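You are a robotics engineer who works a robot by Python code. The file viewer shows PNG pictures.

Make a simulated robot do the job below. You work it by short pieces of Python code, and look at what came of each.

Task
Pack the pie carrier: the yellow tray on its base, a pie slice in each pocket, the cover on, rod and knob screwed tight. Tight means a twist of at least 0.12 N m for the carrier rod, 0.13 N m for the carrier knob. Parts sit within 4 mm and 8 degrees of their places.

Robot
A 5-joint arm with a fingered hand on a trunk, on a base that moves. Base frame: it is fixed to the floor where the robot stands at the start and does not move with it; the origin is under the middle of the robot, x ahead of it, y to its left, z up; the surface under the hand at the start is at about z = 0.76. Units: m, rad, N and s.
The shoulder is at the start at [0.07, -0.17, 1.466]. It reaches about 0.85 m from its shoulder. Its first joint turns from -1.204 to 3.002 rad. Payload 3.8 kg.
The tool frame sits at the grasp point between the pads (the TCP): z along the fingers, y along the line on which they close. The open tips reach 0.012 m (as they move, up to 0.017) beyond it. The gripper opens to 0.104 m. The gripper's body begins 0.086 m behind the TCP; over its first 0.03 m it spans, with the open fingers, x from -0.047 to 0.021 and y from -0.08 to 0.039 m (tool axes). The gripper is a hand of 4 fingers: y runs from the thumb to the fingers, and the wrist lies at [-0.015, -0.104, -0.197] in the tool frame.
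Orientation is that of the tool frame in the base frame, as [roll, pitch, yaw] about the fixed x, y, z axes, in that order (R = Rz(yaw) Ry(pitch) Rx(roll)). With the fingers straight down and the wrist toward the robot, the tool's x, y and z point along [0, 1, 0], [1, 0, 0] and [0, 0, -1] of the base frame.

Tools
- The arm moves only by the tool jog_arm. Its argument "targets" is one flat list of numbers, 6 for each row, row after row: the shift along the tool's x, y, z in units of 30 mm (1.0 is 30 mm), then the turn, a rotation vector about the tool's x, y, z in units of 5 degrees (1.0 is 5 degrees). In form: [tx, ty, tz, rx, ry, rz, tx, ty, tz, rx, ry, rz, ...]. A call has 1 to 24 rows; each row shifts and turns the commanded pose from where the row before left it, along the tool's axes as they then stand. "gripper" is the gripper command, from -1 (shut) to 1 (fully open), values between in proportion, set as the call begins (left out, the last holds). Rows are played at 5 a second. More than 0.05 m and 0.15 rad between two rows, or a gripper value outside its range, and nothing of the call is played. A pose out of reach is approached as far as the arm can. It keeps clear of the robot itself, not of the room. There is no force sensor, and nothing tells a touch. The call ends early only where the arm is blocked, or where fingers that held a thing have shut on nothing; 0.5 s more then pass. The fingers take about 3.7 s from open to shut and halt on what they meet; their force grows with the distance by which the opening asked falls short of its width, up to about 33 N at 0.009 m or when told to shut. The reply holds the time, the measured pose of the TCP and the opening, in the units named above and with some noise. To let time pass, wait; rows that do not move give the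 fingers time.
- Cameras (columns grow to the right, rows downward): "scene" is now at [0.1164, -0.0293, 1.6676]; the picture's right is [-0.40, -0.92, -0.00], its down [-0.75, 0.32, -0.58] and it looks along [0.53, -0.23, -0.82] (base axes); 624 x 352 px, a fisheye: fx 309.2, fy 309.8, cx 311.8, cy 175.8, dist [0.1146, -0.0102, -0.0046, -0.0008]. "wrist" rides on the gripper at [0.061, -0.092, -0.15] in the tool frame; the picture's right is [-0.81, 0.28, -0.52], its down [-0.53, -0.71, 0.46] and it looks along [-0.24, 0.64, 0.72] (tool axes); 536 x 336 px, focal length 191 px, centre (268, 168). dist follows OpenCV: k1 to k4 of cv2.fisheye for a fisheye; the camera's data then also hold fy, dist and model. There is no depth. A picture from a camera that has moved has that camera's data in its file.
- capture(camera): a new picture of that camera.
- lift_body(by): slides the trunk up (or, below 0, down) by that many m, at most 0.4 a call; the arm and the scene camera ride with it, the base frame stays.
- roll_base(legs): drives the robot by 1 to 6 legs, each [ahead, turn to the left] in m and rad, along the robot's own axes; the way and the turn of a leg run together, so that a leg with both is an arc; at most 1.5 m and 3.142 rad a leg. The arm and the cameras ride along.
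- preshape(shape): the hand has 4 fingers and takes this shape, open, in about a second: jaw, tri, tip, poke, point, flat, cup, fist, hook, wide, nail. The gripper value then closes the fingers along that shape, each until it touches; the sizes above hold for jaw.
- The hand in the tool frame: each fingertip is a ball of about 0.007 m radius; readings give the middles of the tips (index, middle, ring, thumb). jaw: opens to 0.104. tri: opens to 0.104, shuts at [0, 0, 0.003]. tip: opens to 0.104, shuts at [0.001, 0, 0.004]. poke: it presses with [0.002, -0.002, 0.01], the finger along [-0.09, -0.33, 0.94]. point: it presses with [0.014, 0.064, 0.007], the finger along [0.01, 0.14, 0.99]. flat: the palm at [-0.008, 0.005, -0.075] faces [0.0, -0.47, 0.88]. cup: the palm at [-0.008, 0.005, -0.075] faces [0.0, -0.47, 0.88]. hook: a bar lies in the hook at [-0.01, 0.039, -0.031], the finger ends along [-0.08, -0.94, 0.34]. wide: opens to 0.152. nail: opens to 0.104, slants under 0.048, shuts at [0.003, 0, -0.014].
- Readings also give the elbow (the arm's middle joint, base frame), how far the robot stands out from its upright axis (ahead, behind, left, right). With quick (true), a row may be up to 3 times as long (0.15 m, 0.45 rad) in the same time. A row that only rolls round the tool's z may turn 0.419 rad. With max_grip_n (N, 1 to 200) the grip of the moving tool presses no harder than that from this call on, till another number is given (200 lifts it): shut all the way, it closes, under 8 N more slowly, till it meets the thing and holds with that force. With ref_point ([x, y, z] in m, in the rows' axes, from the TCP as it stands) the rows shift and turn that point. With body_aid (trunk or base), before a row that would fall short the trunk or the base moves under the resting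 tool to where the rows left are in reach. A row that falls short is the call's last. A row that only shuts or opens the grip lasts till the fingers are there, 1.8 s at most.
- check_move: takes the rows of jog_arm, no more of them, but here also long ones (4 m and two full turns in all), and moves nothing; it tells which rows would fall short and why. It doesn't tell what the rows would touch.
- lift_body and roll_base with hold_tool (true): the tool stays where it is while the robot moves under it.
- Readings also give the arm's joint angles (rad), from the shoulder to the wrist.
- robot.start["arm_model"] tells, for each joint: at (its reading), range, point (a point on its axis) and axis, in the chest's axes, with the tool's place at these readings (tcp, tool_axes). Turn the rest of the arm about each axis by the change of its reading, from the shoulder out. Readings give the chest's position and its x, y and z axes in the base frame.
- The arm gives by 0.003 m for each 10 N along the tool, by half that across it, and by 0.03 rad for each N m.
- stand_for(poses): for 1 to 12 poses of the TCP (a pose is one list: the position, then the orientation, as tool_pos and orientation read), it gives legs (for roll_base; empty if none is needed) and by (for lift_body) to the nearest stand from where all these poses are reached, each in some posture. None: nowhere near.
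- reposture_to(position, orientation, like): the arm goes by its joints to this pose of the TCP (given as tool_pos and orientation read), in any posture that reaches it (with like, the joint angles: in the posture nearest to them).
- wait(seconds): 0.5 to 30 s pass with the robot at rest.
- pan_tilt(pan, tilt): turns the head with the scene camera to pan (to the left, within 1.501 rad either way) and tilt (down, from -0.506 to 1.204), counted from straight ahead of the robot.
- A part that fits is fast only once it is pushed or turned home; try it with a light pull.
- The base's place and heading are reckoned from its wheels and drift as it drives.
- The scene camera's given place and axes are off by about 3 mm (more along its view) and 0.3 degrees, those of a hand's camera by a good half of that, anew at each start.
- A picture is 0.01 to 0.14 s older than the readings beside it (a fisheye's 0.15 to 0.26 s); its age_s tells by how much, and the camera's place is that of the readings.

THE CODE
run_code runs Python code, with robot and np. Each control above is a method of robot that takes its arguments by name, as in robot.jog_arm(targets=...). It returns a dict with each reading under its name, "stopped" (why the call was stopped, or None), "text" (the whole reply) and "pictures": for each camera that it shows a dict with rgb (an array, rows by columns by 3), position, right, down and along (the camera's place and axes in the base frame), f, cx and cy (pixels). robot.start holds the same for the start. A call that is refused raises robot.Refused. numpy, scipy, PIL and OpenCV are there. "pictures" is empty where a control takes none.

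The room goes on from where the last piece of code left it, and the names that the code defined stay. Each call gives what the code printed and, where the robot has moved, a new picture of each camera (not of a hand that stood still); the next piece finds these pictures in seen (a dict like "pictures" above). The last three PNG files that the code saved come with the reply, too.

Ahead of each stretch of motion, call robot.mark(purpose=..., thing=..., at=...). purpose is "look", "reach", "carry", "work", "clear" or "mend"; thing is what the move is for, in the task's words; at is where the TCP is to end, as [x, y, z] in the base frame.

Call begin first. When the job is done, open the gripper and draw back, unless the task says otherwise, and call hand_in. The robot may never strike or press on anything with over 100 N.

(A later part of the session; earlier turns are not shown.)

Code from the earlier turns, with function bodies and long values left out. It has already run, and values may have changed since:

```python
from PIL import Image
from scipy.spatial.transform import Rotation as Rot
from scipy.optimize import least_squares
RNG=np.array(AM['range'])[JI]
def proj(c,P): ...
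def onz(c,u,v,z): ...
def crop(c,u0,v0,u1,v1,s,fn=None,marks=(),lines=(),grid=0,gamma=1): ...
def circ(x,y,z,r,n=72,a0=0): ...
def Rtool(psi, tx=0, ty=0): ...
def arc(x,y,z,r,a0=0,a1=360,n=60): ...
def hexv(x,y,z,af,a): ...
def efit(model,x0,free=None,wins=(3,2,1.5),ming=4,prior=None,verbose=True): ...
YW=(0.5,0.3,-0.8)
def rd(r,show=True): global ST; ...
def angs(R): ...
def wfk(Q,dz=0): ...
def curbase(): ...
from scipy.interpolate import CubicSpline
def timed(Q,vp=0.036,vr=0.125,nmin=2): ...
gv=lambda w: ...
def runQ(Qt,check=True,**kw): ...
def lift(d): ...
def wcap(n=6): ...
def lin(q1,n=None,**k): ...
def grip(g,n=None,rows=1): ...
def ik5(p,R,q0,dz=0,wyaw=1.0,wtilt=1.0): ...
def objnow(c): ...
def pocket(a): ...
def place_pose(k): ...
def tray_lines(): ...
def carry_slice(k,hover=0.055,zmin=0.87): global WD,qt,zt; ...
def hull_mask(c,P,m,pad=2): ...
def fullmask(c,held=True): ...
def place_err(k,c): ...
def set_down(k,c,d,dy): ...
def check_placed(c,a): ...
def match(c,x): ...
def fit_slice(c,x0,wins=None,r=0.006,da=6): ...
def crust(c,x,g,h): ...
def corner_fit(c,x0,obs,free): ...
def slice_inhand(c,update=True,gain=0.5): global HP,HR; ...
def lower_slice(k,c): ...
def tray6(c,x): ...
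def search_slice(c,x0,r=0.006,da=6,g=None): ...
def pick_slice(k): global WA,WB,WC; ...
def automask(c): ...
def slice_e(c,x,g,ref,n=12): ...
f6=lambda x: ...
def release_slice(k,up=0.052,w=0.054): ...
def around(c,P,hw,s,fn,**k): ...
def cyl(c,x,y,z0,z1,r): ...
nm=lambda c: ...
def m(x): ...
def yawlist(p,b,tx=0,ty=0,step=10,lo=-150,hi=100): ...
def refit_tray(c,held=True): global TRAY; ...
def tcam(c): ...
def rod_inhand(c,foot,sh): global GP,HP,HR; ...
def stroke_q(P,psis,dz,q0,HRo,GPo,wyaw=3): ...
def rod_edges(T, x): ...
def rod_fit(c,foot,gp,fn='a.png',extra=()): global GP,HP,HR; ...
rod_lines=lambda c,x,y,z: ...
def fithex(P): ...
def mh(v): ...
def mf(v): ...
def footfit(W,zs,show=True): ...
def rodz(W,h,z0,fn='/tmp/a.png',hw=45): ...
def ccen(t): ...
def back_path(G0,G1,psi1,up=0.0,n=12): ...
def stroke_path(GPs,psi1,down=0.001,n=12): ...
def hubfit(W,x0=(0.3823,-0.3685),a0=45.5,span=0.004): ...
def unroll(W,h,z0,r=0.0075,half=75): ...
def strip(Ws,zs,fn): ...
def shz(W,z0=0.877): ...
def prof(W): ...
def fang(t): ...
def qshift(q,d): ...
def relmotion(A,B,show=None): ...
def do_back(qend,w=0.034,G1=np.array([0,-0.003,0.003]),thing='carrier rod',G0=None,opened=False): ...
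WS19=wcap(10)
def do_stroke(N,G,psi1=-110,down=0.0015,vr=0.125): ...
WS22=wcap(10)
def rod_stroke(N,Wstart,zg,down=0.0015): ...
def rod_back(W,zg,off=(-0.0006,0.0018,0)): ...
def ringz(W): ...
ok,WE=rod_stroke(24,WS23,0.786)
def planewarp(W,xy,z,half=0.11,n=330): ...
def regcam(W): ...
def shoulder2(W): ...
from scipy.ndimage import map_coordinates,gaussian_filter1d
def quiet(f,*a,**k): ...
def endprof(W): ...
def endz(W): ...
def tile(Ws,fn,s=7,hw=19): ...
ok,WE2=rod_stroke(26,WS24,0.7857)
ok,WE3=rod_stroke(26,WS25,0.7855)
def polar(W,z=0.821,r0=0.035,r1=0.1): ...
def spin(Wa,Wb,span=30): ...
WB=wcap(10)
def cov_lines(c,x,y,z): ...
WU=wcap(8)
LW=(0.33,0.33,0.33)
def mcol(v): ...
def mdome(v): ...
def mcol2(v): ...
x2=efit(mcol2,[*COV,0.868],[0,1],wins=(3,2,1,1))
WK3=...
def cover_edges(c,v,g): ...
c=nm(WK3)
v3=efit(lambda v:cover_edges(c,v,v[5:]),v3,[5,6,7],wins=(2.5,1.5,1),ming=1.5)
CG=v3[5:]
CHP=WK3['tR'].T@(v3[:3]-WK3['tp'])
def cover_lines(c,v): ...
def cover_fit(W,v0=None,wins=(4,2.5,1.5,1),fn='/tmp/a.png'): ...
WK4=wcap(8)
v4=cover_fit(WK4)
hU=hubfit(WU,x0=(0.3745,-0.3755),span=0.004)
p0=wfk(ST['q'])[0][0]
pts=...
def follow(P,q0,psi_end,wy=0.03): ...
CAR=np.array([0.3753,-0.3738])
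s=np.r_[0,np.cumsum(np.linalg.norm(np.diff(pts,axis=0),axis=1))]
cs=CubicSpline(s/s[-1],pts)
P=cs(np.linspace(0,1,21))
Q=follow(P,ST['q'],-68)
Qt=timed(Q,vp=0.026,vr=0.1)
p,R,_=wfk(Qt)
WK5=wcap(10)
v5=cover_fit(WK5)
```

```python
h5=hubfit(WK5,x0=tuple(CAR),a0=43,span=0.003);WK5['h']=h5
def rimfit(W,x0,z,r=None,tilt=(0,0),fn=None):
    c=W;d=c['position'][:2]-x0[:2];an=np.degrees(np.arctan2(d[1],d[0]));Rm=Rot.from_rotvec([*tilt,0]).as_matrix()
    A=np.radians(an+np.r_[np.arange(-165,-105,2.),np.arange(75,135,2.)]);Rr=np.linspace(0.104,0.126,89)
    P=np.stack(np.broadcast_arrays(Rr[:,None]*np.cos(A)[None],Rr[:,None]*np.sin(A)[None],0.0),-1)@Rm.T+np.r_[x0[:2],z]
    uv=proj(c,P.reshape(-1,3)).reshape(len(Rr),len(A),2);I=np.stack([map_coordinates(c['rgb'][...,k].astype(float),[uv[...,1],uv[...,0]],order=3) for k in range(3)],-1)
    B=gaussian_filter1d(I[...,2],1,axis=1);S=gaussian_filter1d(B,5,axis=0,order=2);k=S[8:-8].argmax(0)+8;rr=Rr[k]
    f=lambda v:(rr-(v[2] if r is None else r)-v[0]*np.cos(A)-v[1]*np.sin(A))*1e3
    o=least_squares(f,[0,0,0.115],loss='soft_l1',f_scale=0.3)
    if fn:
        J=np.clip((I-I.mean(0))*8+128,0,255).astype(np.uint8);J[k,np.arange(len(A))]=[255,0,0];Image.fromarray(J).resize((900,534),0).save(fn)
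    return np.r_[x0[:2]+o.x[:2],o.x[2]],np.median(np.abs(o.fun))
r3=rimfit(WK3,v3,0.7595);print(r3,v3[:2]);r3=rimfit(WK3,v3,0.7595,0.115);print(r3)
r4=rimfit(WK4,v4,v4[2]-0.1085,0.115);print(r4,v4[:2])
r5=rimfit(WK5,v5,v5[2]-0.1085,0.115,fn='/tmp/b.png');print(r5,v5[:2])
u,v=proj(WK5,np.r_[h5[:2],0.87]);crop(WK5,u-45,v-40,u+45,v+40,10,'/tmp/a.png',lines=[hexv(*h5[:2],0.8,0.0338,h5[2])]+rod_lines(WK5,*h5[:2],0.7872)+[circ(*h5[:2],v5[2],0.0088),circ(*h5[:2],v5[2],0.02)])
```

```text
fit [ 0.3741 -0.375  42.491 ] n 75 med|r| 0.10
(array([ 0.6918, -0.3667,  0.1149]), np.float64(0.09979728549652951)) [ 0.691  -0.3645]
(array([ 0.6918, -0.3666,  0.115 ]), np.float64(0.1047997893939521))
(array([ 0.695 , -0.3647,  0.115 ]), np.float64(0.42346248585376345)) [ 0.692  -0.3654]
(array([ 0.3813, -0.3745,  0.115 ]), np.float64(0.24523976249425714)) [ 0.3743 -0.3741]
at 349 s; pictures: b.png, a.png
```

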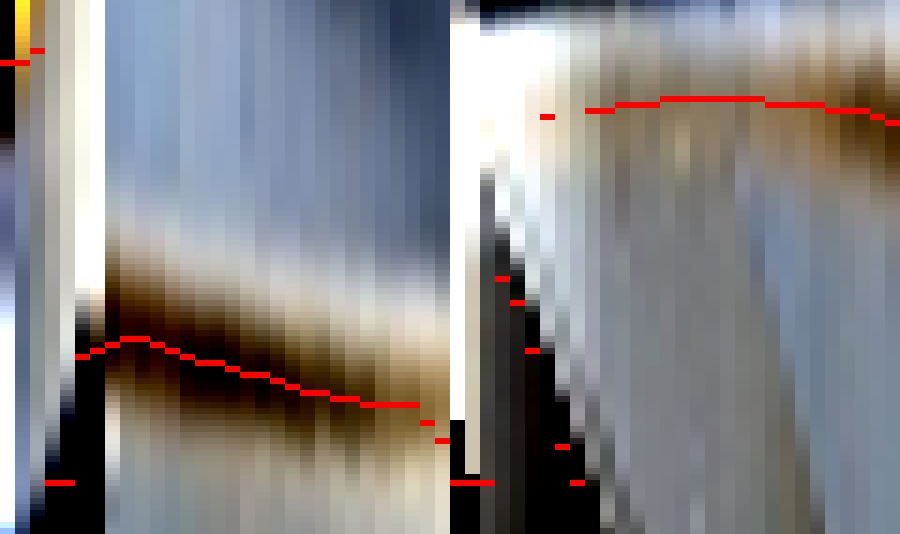

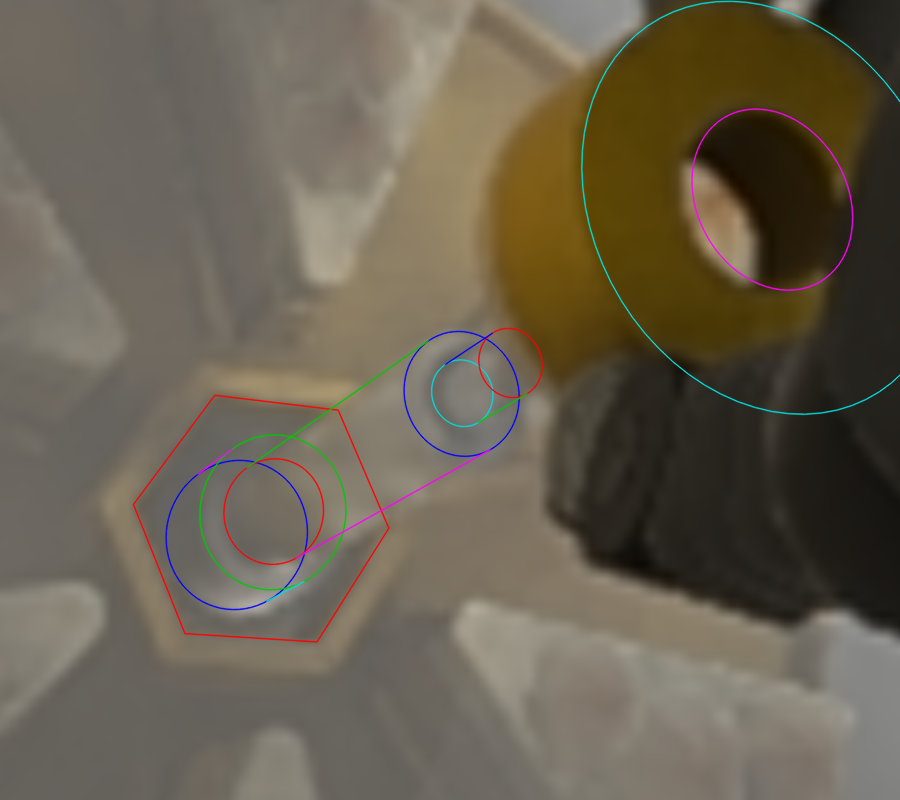

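```python
def rimpts(W,v,zr,r0):
    c=W;d=c['position'][:2]-v[:2];an=np.degrees(np.arctan2(d[1],d[0]));Rm=Rot.from_rotvec([v[3],v[4],0]).as_matrix()
    A=np.radians(an+np.r_[np.arange(-150,-105,2.),np.arange(88,135,2.)]);Rr=r0+np.linspace(-0.006,0.006,49)
    P=np.stack(np.broadcast_arrays(Rr[:,None]*np.cos(A)[None],Rr[:,None]*np.sin(A)[None],zr),-1)@Rm.T+v[:3]
    uv=proj(c,P.reshape(-1,3)).reshape(len(Rr),len(A),2);B=map_coordinates(c['rgb'][...,2].astype(float),[uv[...,1],uv[...,0]],order=3)
    S=gaussian_filter1d(gaussian_filter1d(B,1,axis=1),5,axis=0,order=2,mode='nearest');k=S[6:-6].argmax(0)+6;return uv[k,np.arange(len(A))]
def rimres(W,U,v,zr,r0):
    Rm=Rot.from_rotvec([v[3],v[4],0]).as_matrix();Rc=np.stack([W['right'],W['down'],W['along']],1)
    d=np.c_[(U-[W['cx'],W['cy']])/W['f'],np.ones(len(U))]@Rc.T@Rm;o=Rm.T@(W['position']-v[:3]);X=o+d*((zr-o[2])/d[:,2])[:,None];return (np.linalg.norm(X[:,:2],axis=1)-r0)*1e3
U=rimpts(WK3,v3[:5],-0.1035,0.1126);o=least_squares(lambda y:rimres(WK3,U,v3[:5],*y),[-0.1035,0.1126],loss='soft_l1',f_scale=0.2);RIM=o.x;print(RIM,np.median(np.abs(o.fun)))
def rimtilt(W,v):
    v=np.array(v[:5])
    for i in range(2):
        U=rimpts(W,v,*RIM);o=least_squares(lambda y:rimres(W,U,np.r_[v[:3],y],*RIM),v[3:],loss='soft_l1',f_scale=0.2);v[3:]=o.x
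    print('rim tilt',np.round(np.degrees(v[3:]),2),'med',np.median(np.abs(o.fun)).round(2));return v
rimtilt(WK4,v4);v5r=rimtilt(WK5,v5)
tl=np.degrees((v5r[3:]+v5[3:5])/2)
p,R,_=wfk(ST['q']);Rt=Rot.from_rotvec(np.radians([-tl[0],-tl[1],0])).as_matrix()@R[0]
d=np.r_[h5[:2]-v5[:2],-0.004]
for wy in (0.05,0.3,1):
    q=ik5(p[0]+d,Rt,ST['q'],wyaw=wy);pp,RR,_=wfk(q);print(wy,np.round(q,3),np.round(angs(RR[0]),2),np.round(angs(Rt),2),np.round((pp[0]-p[0])*1e3,1))
```

```text
[-0.1028  0.1122] 0.07385406503308822
rim tilt [ 0.95 -0.76] med 0.21
rim tilt [ 0.65 -2.41] med 0.02
0.05 [-0.492  0.731  1.886 -1.431  1.739] [-65.81  -0.09  -2.04] [-67.78   0.16  -2.04] [-0.2 -0.9 -4. ]
0.3 [-0.479  0.723  1.882 -1.456  1.754] [-67.7   -0.13  -2.04] [-67.78   0.16  -2.04] [-0.2 -0.9 -4. ]
1 [-0.478  0.722  1.882 -1.457  1.754] [-67.77  -0.13  -2.04] [-67.78   0.16  -2.04] [-0.2 -0.9 -4. ]
at 349 s; pictures: none, as the robot has not moved
```

```python
robot.mark(purpose='carry',thing='cover',at=[0.3748,-0.3768,0.877])
q=ik5(p[0]+d,Rt,ST['q'],wyaw=0.2);runQ(lin(q,2))
W=wcap(8);v=cover_fit(W,fn=None);vr=rimtilt(W,v);h=hubfit(W,x0=tuple(h5[:2]),a0=43,span=0.003);print('off mm',(v[:2]-h[:2])*1e3)
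rimoff=v[:2]+0.1085*np.array([-vr[4],vr[3]])-h[:2];print('rim off',rimoff*1e3)
if np.linalg.norm(v[:2]-h[:2])<0.003 and np.linalg.norm(rimoff)<0.004:
    lift(0.903-v[2])
    WK6=wcap(10);v6=cover_fit(WK6);v6r=rimtilt(WK6,v6);h6=hubfit(WK6,x0=tuple(h5[:2]),a0=43,span=0.003);print('off mm',(v6[:2]-h6[:2])*1e3,'rim off',(v6[:2]+0.1085*np.array([-v6r[4],v6r[3]])-h6[:2])*1e3)
    u,v=proj(WK6,np.r_[h6[:2],0.87]);crop(WK6,u-45,v-40,u+45,v+40,10,'/tmp/b.png',lines=[hexv(*h6[:2],0.8,0.0338,h6[2]),circ(*h6[:2],v6[2],0.0088),circ(*h6[:2],v6[2],0.02),circ(*h6[:2],0.889,0.004)],gamma=0.7)
```

```text
t 349.6 stop None | p [ 0.3755 -0.3754  0.9379] psi,tx,ty [-67.99  -0.26  -1.95] w 0.0317 | q [-0.482  0.724  1.887 -1.457  1.759] | chest [-0.0005  0.0003  1.4636] base [-0.0003, -0.0026, 0.257] | fk-p mm [-0.7  1.5 -0.2]
{"joints allow a turn about the tool's z of": [0.349, -0.349]}
q err [-0.0025  0.001   0.0049 -0.0022  0.0061]
tool (cam) [ 0.3755 -0.3756  0.9388] [-67.79  -0.19  -1.92]
fit [ 0.3753 -0.3743  0.9435 -0.012   0.0133] n 98 med|r| 0.23
collar top [ 0.3753 -0.3743  0.9435] in tool [ 0.2 -1.2 -4.7] tilt [-0.69  0.76] rim centre [ 0.3739 -0.3756  0.8351]
rim tilt [-0.22  0.09] med 0.04
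fit [ 0.3744 -0.3742 41.9983] n 72 med|r| 0.10
off mm [ 0.9353 -0.1213]
rim off [ 0.763  -0.5379]
t 350.7 stop None | p [ 0.3751 -0.3748  0.8974] psi,tx,ty [-67.99  -0.21  -1.95] w 0.0317 | q [-0.482  0.723  1.883 -1.456  1.759] | chest [-0.     -0.0002  1.4238] base [-0.0003, -0.0026, 0.257] | fk-p mm [-0.4 -0.5 -0.4]
tool (cam) [ 0.3752 -0.3754  0.8984] [-67.78  -0.15  -1.84]
fit [ 0.3748 -0.3747  0.9022 -0.0064 -0.0076] n 103 med|r| 0.20
collar top [ 0.3748 -0.3747  0.9022] in tool [-0.2 -0.8 -3.8] tilt [-0.37 -0.44] rim centre [ 0.3757 -0.3754  0.7937]
rim tilt [-0.27 -0.2 ] med 0.3
fit [ 0.3746 -0.3745 42.3313] n 74 med|r| 0.12
off mm [ 0.204  -0.2021] rim off [ 0.5836 -0.7095]
at 351 s; pictures: scene, wrist, a.png, b.png
```

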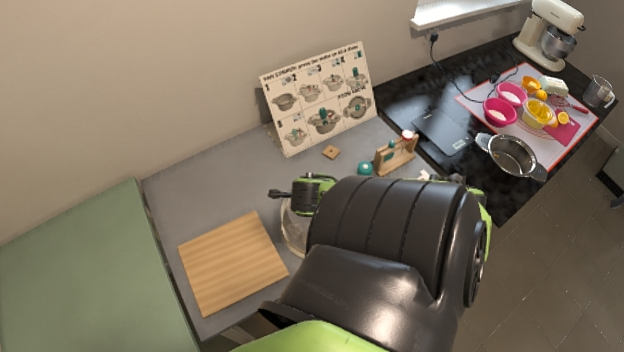

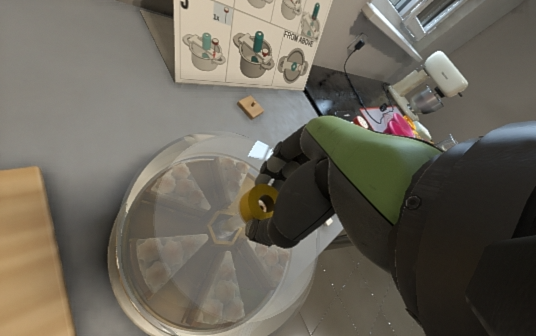

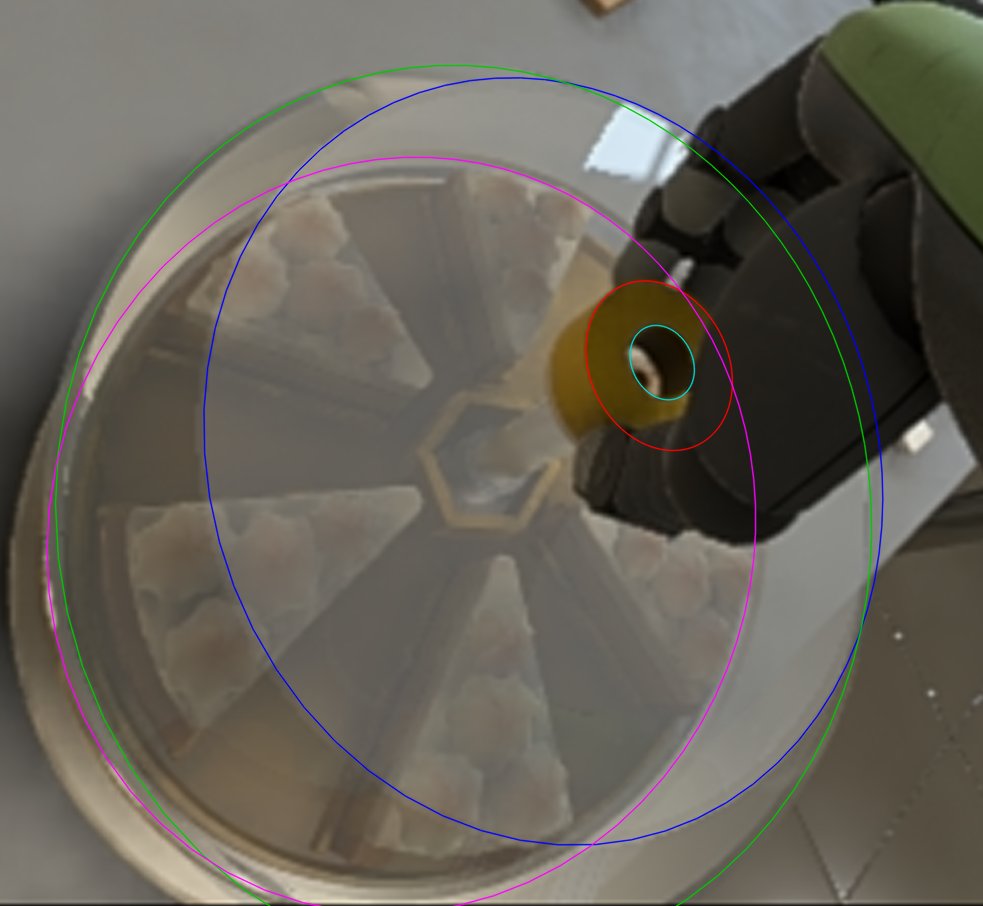

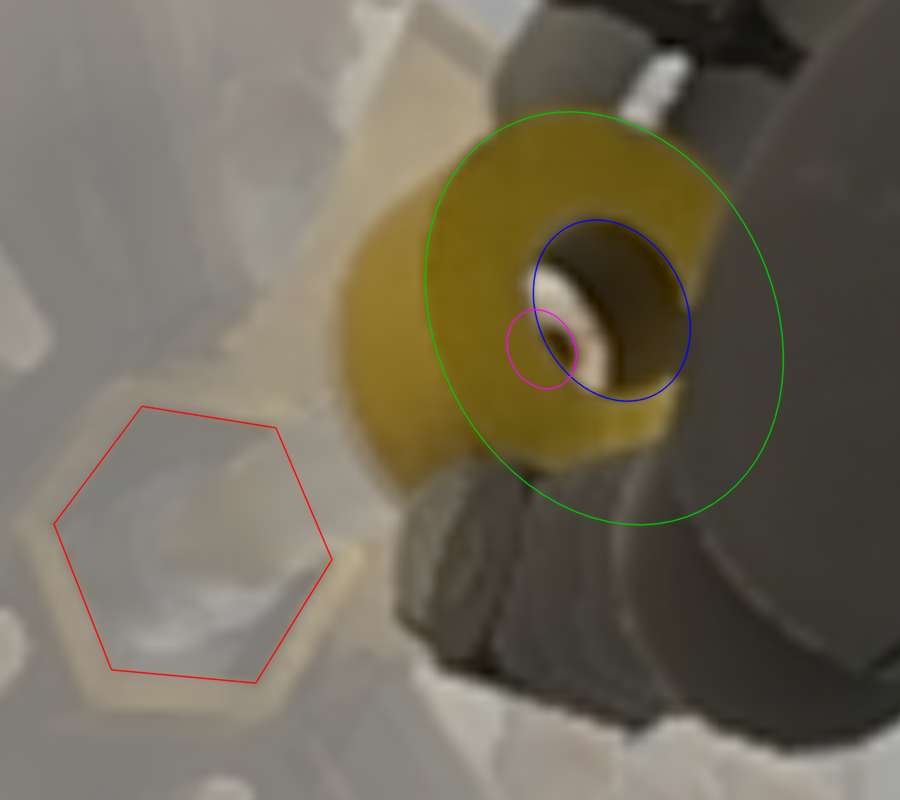

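```python
def cover_check():
    W=wcap(10);print(W['tips']);v=cover_fit(W);vr=rimtilt(W,v);h=hubfit(W,x0=tuple(h5[:2]),a0=43,span=0.003);print('off mm',(v[:2]-h[:2])*1e3,'rim off',(v[:2]+0.1085*np.array([-vr[4],vr[3]])-h[:2])*1e3)
    u,w=proj(W,np.r_[h[:2],0.86]);crop(W,u-45,w-40,u+45,w+40,10,'/tmp/b.png',lines=[hexv(*h[:2],0.8,0.0338,h[2]),circ(*h[:2],v[2],0.0088),circ(*h[:2],v[2],0.02),circ(*h[:2],0.889,0.004)],gamma=0.7)
    W['h']=h;W['v']=v;return W
robot.mark(purpose='carry',thing='cover',at=[0.3751,-0.375,0.876])
lift(-0.022)
WK7=cover_check()
```

```text
t 351.5 stop None | p [ 0.375  -0.3751  0.8748] psi,tx,ty [-67.99  -0.21  -1.95] w 0.0316 | q [-0.48   0.723  1.887 -1.461  1.759] | chest [ 0.0007 -0.0006  1.402 ] base [-0.0003, -0.0026, 0.257] | fk-p mm [1.1 0.5 1.4]
tool (cam) [ 0.3762 -0.3766  0.8753] [-67.88  -0.21  -1.92]
[[ 0.0085  0.0211  0.0031]
 [-0.0082  0.0206  0.0039]
 [-0.0244 -0.0037 -0.0656]
 [ 0.0009 -0.026   0.0034]]
fit [ 0.3759 -0.3739  0.8811 -0.0039  0.0056] n 108 med|r| 0.29
collar top [ 0.3759 -0.3739  0.8811] in tool [ 0.5 -2.6 -5.9] tilt [-0.22  0.32] rim centre [ 0.3753 -0.3743  0.7726]
rim tilt [-0.25  0.27] med 2.2
fit [ 0.3756 -0.3754 43.3519] n 62 med|r| 0.19
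off mm [0.2505 1.4684] rim off [-0.26    0.9913]
at 351 s; pictures: scene, wrist, a.png, b.png
```

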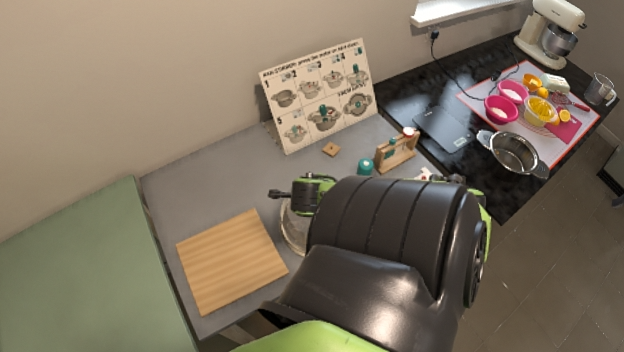

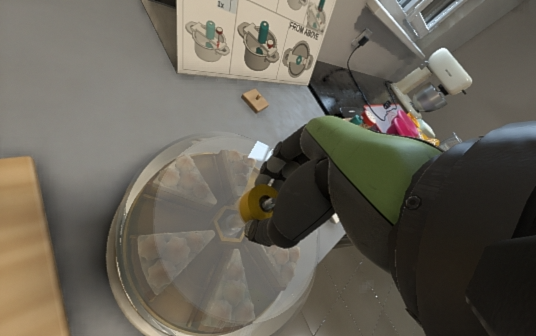

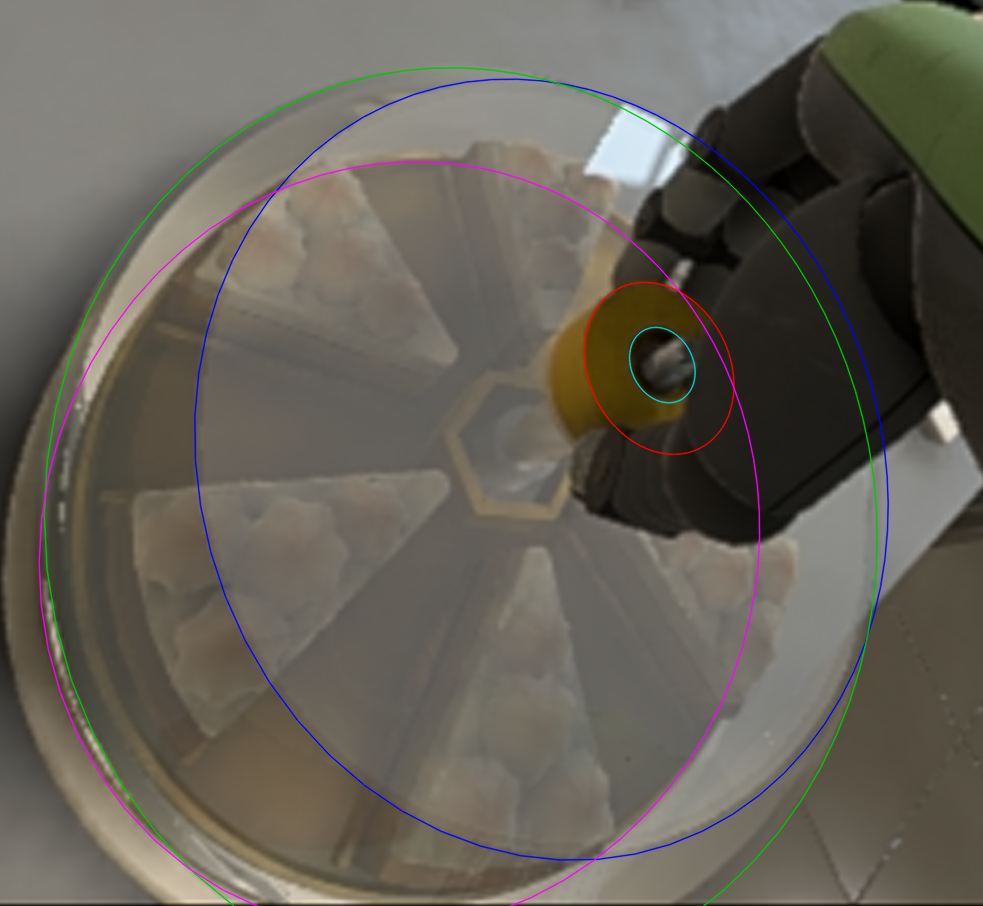

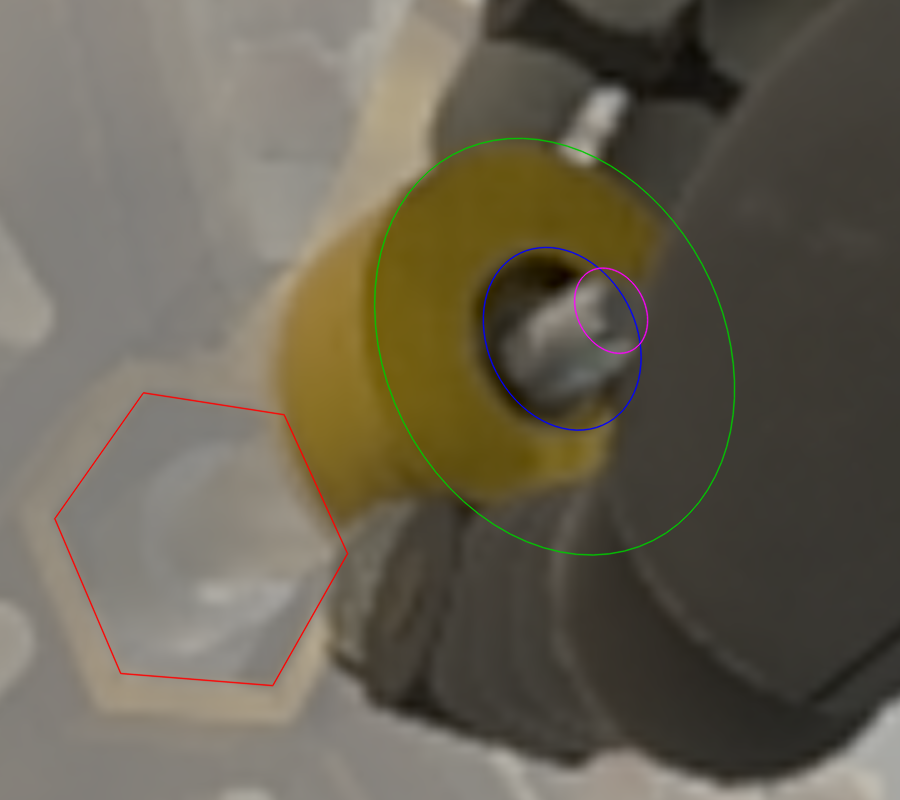

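```python
robot.mark(purpose='carry',thing='cover',at=[0.3751,-0.375,0.870])
lift(-0.006)
WK8=cover_check();relmotion(WK7,WK8)
```

```text
t 352.1 stop None | p [ 0.3754 -0.3734  0.8739] psi,tx,ty [-67.93  -0.32  -1.6 ] w 0.0328 | q [-0.48   0.726  1.894 -1.466  1.761] | chest [-0.0033  0.0011  1.3957] base [-0.0003, -0.0026, 0.257] | fk-p mm [-1.3  0.5 -0.7]
tool (cam) [ 0.374  -0.3751  0.8732] [-67.8   -0.42  -1.7 ]
[[ 0.0088  0.0223  0.0033]
 [-0.0082  0.0218  0.0045]
 [-0.0244 -0.0037 -0.0656]
 [ 0.0013 -0.0253  0.003 ]]
fit [ 0.3742 -0.3751  0.8785  0.     -0.0036] n 107 med|r| 0.21
collar top [ 0.3742 -0.3751  0.8785] in tool [ 0.   0.  -5.4] tilt [ 0.   -0.21] rim centre [ 0.3746 -0.3751  0.77  ]
rim tilt [-0.89  0.27] med 1.49
fit [ 0.3739 -0.3752 42.8168] n 63 med|r| 0.18
off mm [0.2888 0.1639] rim off [-0.2265 -1.5149]
n 397 rot deg [-0.119 -0.314  0.035] tcp shift mm [-0.52  1.27 -1.97] med 0.101
at 352 s; pictures: scene, wrist, a.png, b.png
```

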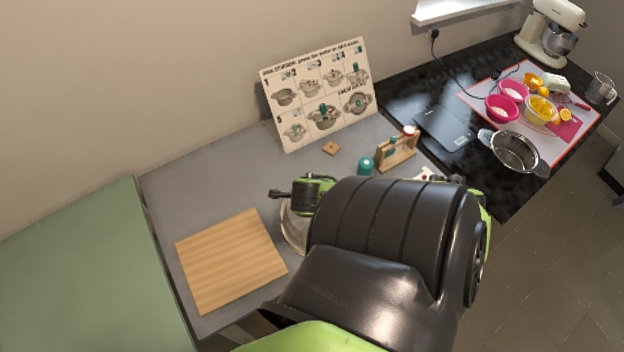

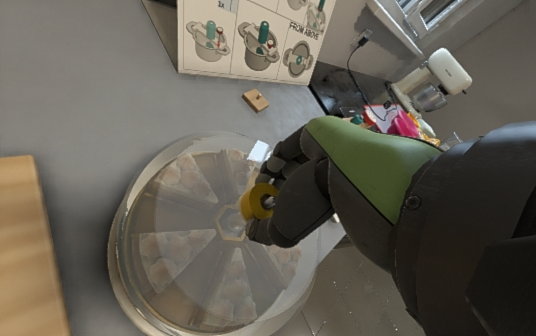

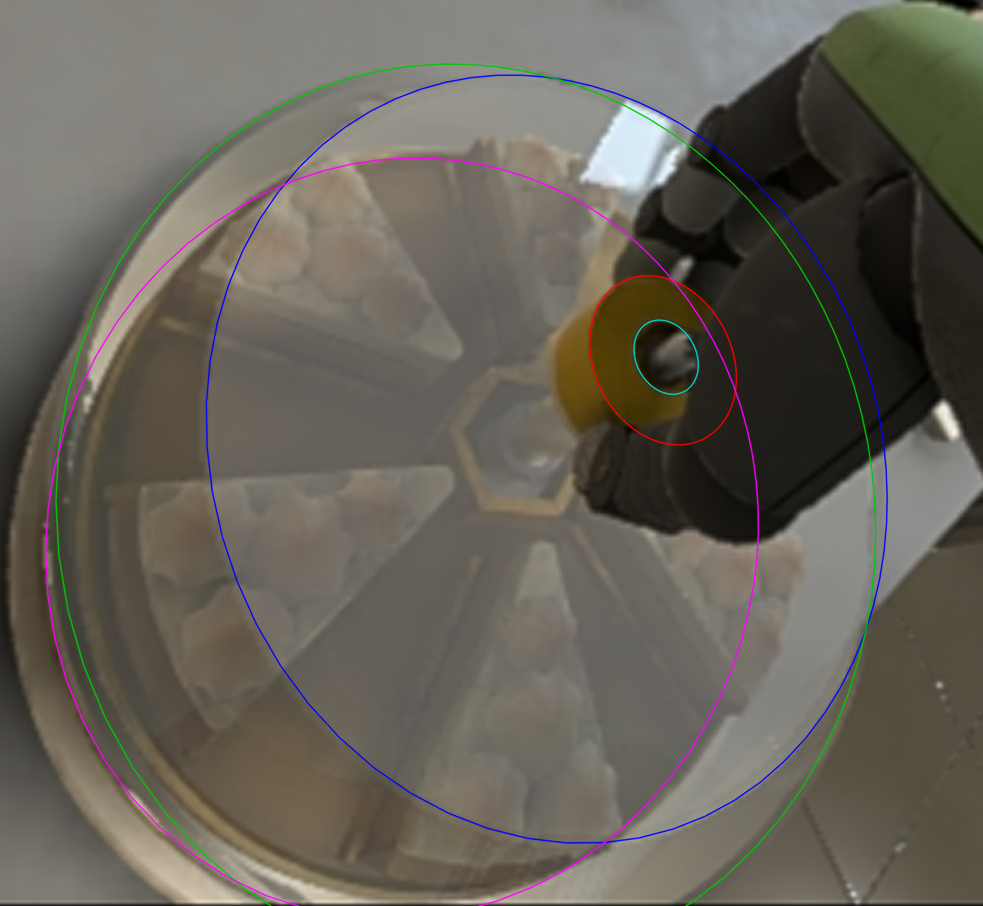

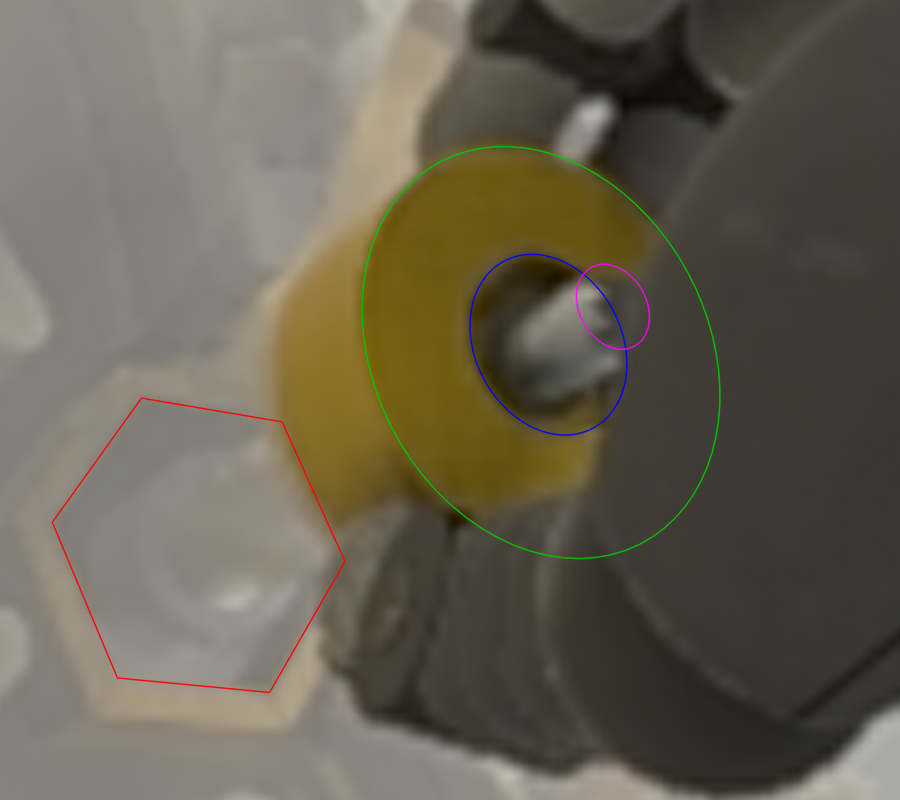

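```python
robot.mark(purpose='clear',thing='cover',at=[0.375,-0.375,0.925])
grip(gv(0.066))
lift(0.055)
WK9=wcap(10);c=nm(WK9);h9=hubfit(WK9,x0=tuple(h5[:2]),a0=43,span=0.003);WK9['h']=h9
v9=efit(lambda v:cover_edges(c,v,CG),np.r_[h9[:2],0.8785,0,0],wins=(3,2,1.5,1),ming=1.5,prior=lambda v:(v[2]-0.8785)*300);print(np.degrees(v9[3:]),(v9[:2]-h9[:2])*1e3)
crop(WK9,100,130,330,336,4.3,'/tmp/a.png',lines=cover_lines(c,v9))
u,w=proj(WK9,np.r_[h9[:2],0.87]);crop(WK9,u-40,w-35,u+40,w+35,11,'/tmp/b.png',lines=[hexv(*h9[:2],0.8,0.0338,h9[2]),circ(*v9[:3],0.0088),circ(*v9[:3],0.02),circ(*h9[:2],0.889,0.004)],gamma=0.7)
KN=np.array([0.301,-0.531])
def knob_lines(c,x,y,z): return cyl(c,x,y,z+0.016,z+0.030,0.021)+[circ(x,y,z,0.015)]
T=[]
for W in (WS19,WU):
    u,w=proj(W,np.r_[KN,0.78]);T.append(crop(W,u-40,w-45,u+40.01,w+45.01,6,lines=knob_lines(W,*KN,0.7595))[:540,:480])
Image.fromarray(np.hstack(T)).save('/tmp/c.png')
```

```text
t 353.8 stop None | p [ 0.3758 -0.3708  0.8731] psi,tx,ty [-67.76  -0.21  -1.83] w 0.0596 | q [-0.476  0.721  1.894 -1.466  1.752] | chest [-0.001   0.0006  1.3955] base [-0.0003, -0.0026, 0.257] | fk-p mm [ 1.  -0.8 -0.5]
{"joints allow a turn about the tool's z of": [0.349, -0.349]}
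tips [[0.0081, 0.0372, 0.0054], [-0.0096, 0.036, 0.0035], [-0.0251, -0.0075, -0.0594], [0.0, -0.0345, 0.0021]]
t 354.8 stop the held thing left the tool; the commanded pose is now the measured one | p [ 0.3754 -0.3754  0.8821] psi,tx,ty [-67.82  -0.15  -2.18] w 0.0656 | q [-0.48   0.723  1.89  -1.466  1.754] | chest [ 0.0012 -0.0018  1.4086] base [-0.0003, -0.0026, 0.257] | fk-p mm [ 0.4 -0.1  1.2]
time_s: 354.8
tool_pos: [0.3754, -0.3754, 0.8821]
orientation: [3.139, 0.038, 0.387]
width: 0.0656
shape: tri
fingertips: [[0.0074, 0.0391, 0.0049], [-0.0082, 0.0405, 0.0041], [-0.0254, -0.0069, -0.0556], [0.0, -0.042, 0.0027]]
joint angles: [-0.48, 0.723, 0.0, 1.89, 0.0, -1.466, 1.754]
elbow: [0.0799, -0.3866, 1.1683]
trunk travel left (down, up): [-0.86, 0.08]
robot x, y, heading: [-0.0003, -0.0026, 0.257]
stands out: [0.34, 0.272, 0.309, 0.529]
chest position: [0.0012, -0.0018, 1.4086]
chest axes: [[0.9674, 0.2534, -0.0004], [-0.2534, 0.9674, 0.0007], [0.0006, -0.0006, 1.0]]
head pan, tilt: [-1.08, 0.951]
stopped: the held thing left the tool; the commanded pose is now the measured one
tool (cam) [ 0.3762 -0.376   0.8827] [-67.7   -0.18  -2.15]
fit [ 0.3757 -0.3757 42.7797] n 64 med|r| 0.11
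fit [ 0.3761 -0.3739  0.8815 -0.0071  0.007 ] n 109 med|r| 0.25
[-0.4044  0.4033] [0.3685 1.7853]
at 355 s; pictures: scene, wrist, a.png, b.png, c.png
```

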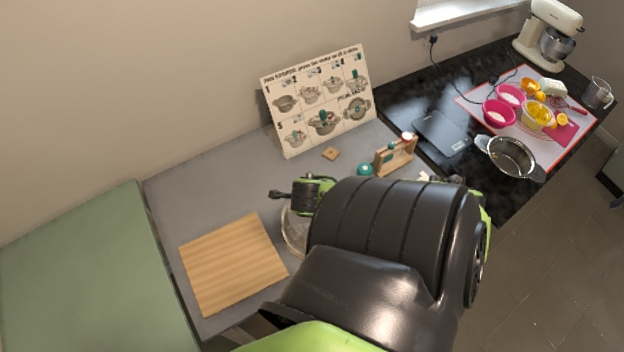

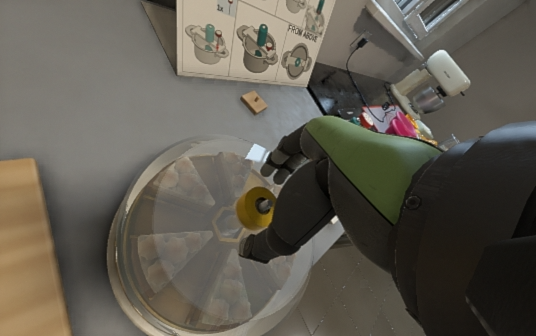

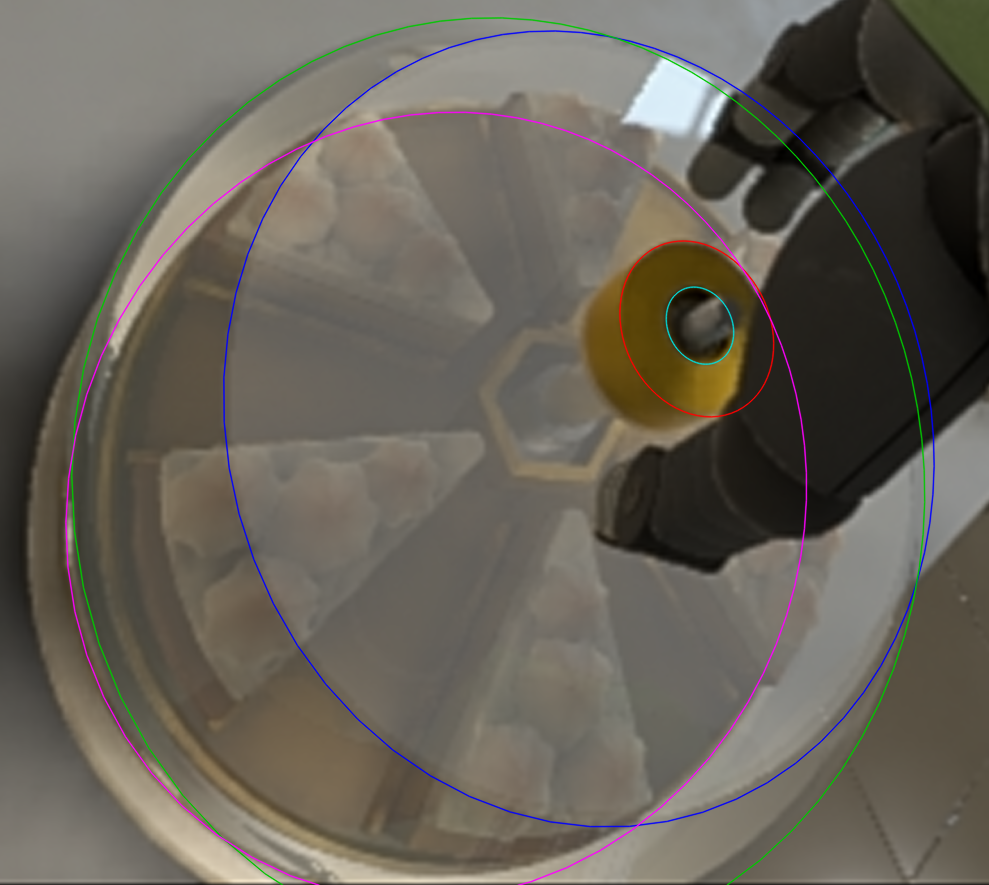

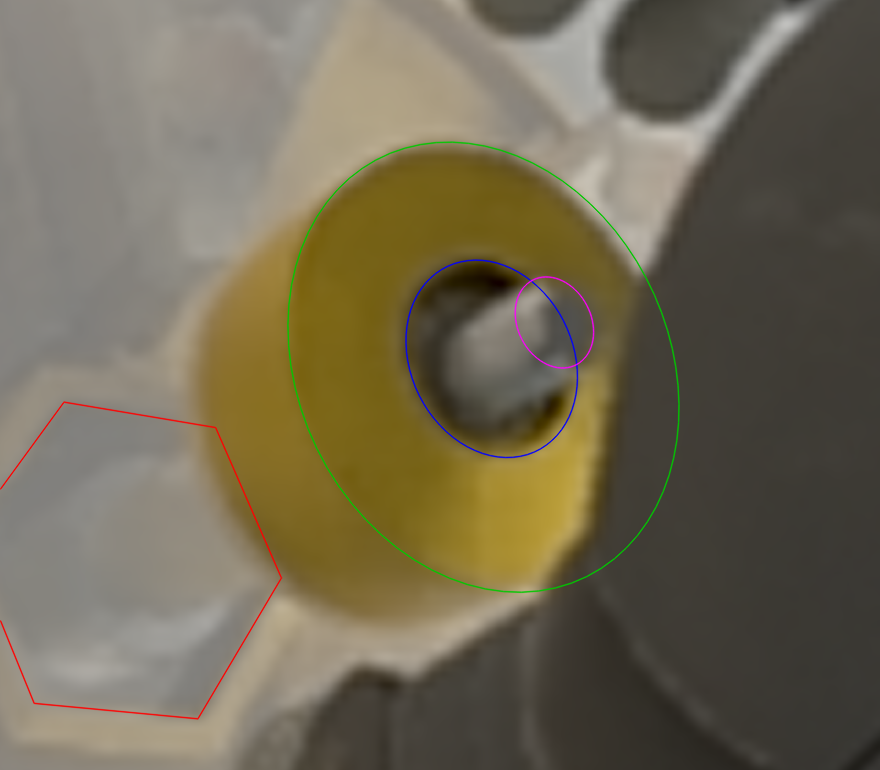

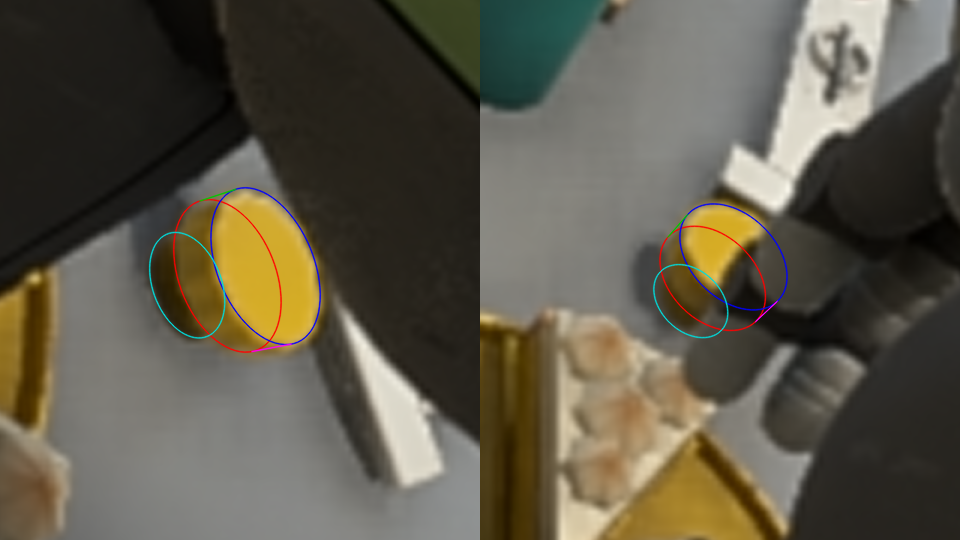

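```python
robot.mark(purpose='clear',thing='cover',at=[0.375,-0.375,0.925])
lift(0.043)
WK10=wcap(10);c=nm(WK10);h10=hubfit(WK10,x0=tuple(h5[:2]),a0=43,span=0.003);WK10['h']=h10
v10=efit(lambda v:cover_edges(c,v,CG),np.r_[h10[:2],0.8785,0,0],wins=(3,2,1.5,1),ming=1.5,prior=lambda v:(v[2]-0.8785)*3000);print(np.degrees(v10[3:]),(v10[:2]-h10[:2])*1e3)
u,w=proj(WK10,np.r_[h10[:2],0.87]);crop(WK10,u-40,w-35,u+40,w+35,11,'/tmp/b.png',lines=[hexv(*h10[:2],0.8,0.0338,h10[2]),circ(*v10[:3],0.0088),circ(*v10[:3],0.02),circ(*h10[:2],0.889,0.004)],gamma=0.7)
crop(WK10,100,130,330,336,4.3,'/tmp/a.png',gamma=0.8)
u,w=proj(WS19,np.r_[KN,0.78]);u2,w2=proj(WU,np.r_[KN,0.78])
for z in (0.775,0.785):
    print(z,[np.round(onz(WS19,u-40+a/6,w-45+b/6,z)[:2],3) for a,b in((402,487),(443,473),(338,308))],[np.round(onz(WU,u2-40+(a-480)/6,w2-45+b/6,z)[:2],3) for a,b in((735,148),(720,182))])
print(np.round(onz(WS19,u-40+372/6,w-45+478/6,0.7595),3))
print(yawlist([*KN,0.7855],curbase(),step=5,lo=-40,hi=30))
for z in (0.905,0.935): print(z,yawlist([0.375,-0.375,z],curbase()))
```

```text
t 356.0 stop None | p [ 0.375  -0.3757  0.9251] psi,tx,ty [-67.82  -0.26  -2.18] w 0.0665 | q [-0.48   0.724  1.892 -1.47   1.754] | chest [ 0.0003 -0.0005  1.4495] base [-0.0003, -0.0026, 0.257] | fk-p mm [-0.   1.3 -0.1]
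tool (cam) [ 0.3767 -0.3746  0.9254] [-67.71  -0.3   -2.08]
fit [ 0.376  -0.3739 44.9428] n 53 med|r| 0.09
fit [ 0.3763 -0.3738  0.8786 -0.0072 -0.0074] n 106 med|r| 0.18
[-0.4146 -0.4223] [0.3095 0.0654]
0.775 [array([ 0.227, -0.557]), array([ 0.221, -0.577]), array([ 0.275, -0.569])] [array([ 0.289, -0.596]), array([ 0.296, -0.576])]
0.785 [array([ 0.233, -0.544]), array([ 0.227, -0.563]), array([ 0.278, -0.556])] [array([ 0.296, -0.585]), array([ 0.303, -0.566])]
[ 0.226 -0.566  0.76 ]
-35:1.48 -30:1.45 -25:1.43 -20:1.41 -15:1.40 -10:1.39 -5:1.38 0:1.37 5:1.36 10:1.35 15:1.34 20:1.33 25:1.32
0.905 -110:1.49 -100:1.46 -90:1.45 -80:1.44 -70:1.43 -60:1.43 -50:1.43 -40:1.42 -10:1.45 0:1.44 10:1.43 20:1.42 30:1.41 40:1.40 50:1.39
0.935 -90:1.48 -80:1.47 -70:1.46 -60:1.46 -50:1.46 -40:1.45 -10:1.48 0:1.47 10:1.46 20:1.45 30:1.44 40:1.43 50:1.42
at 356 s; pictures: scene, wrist, b.png, a.png
```

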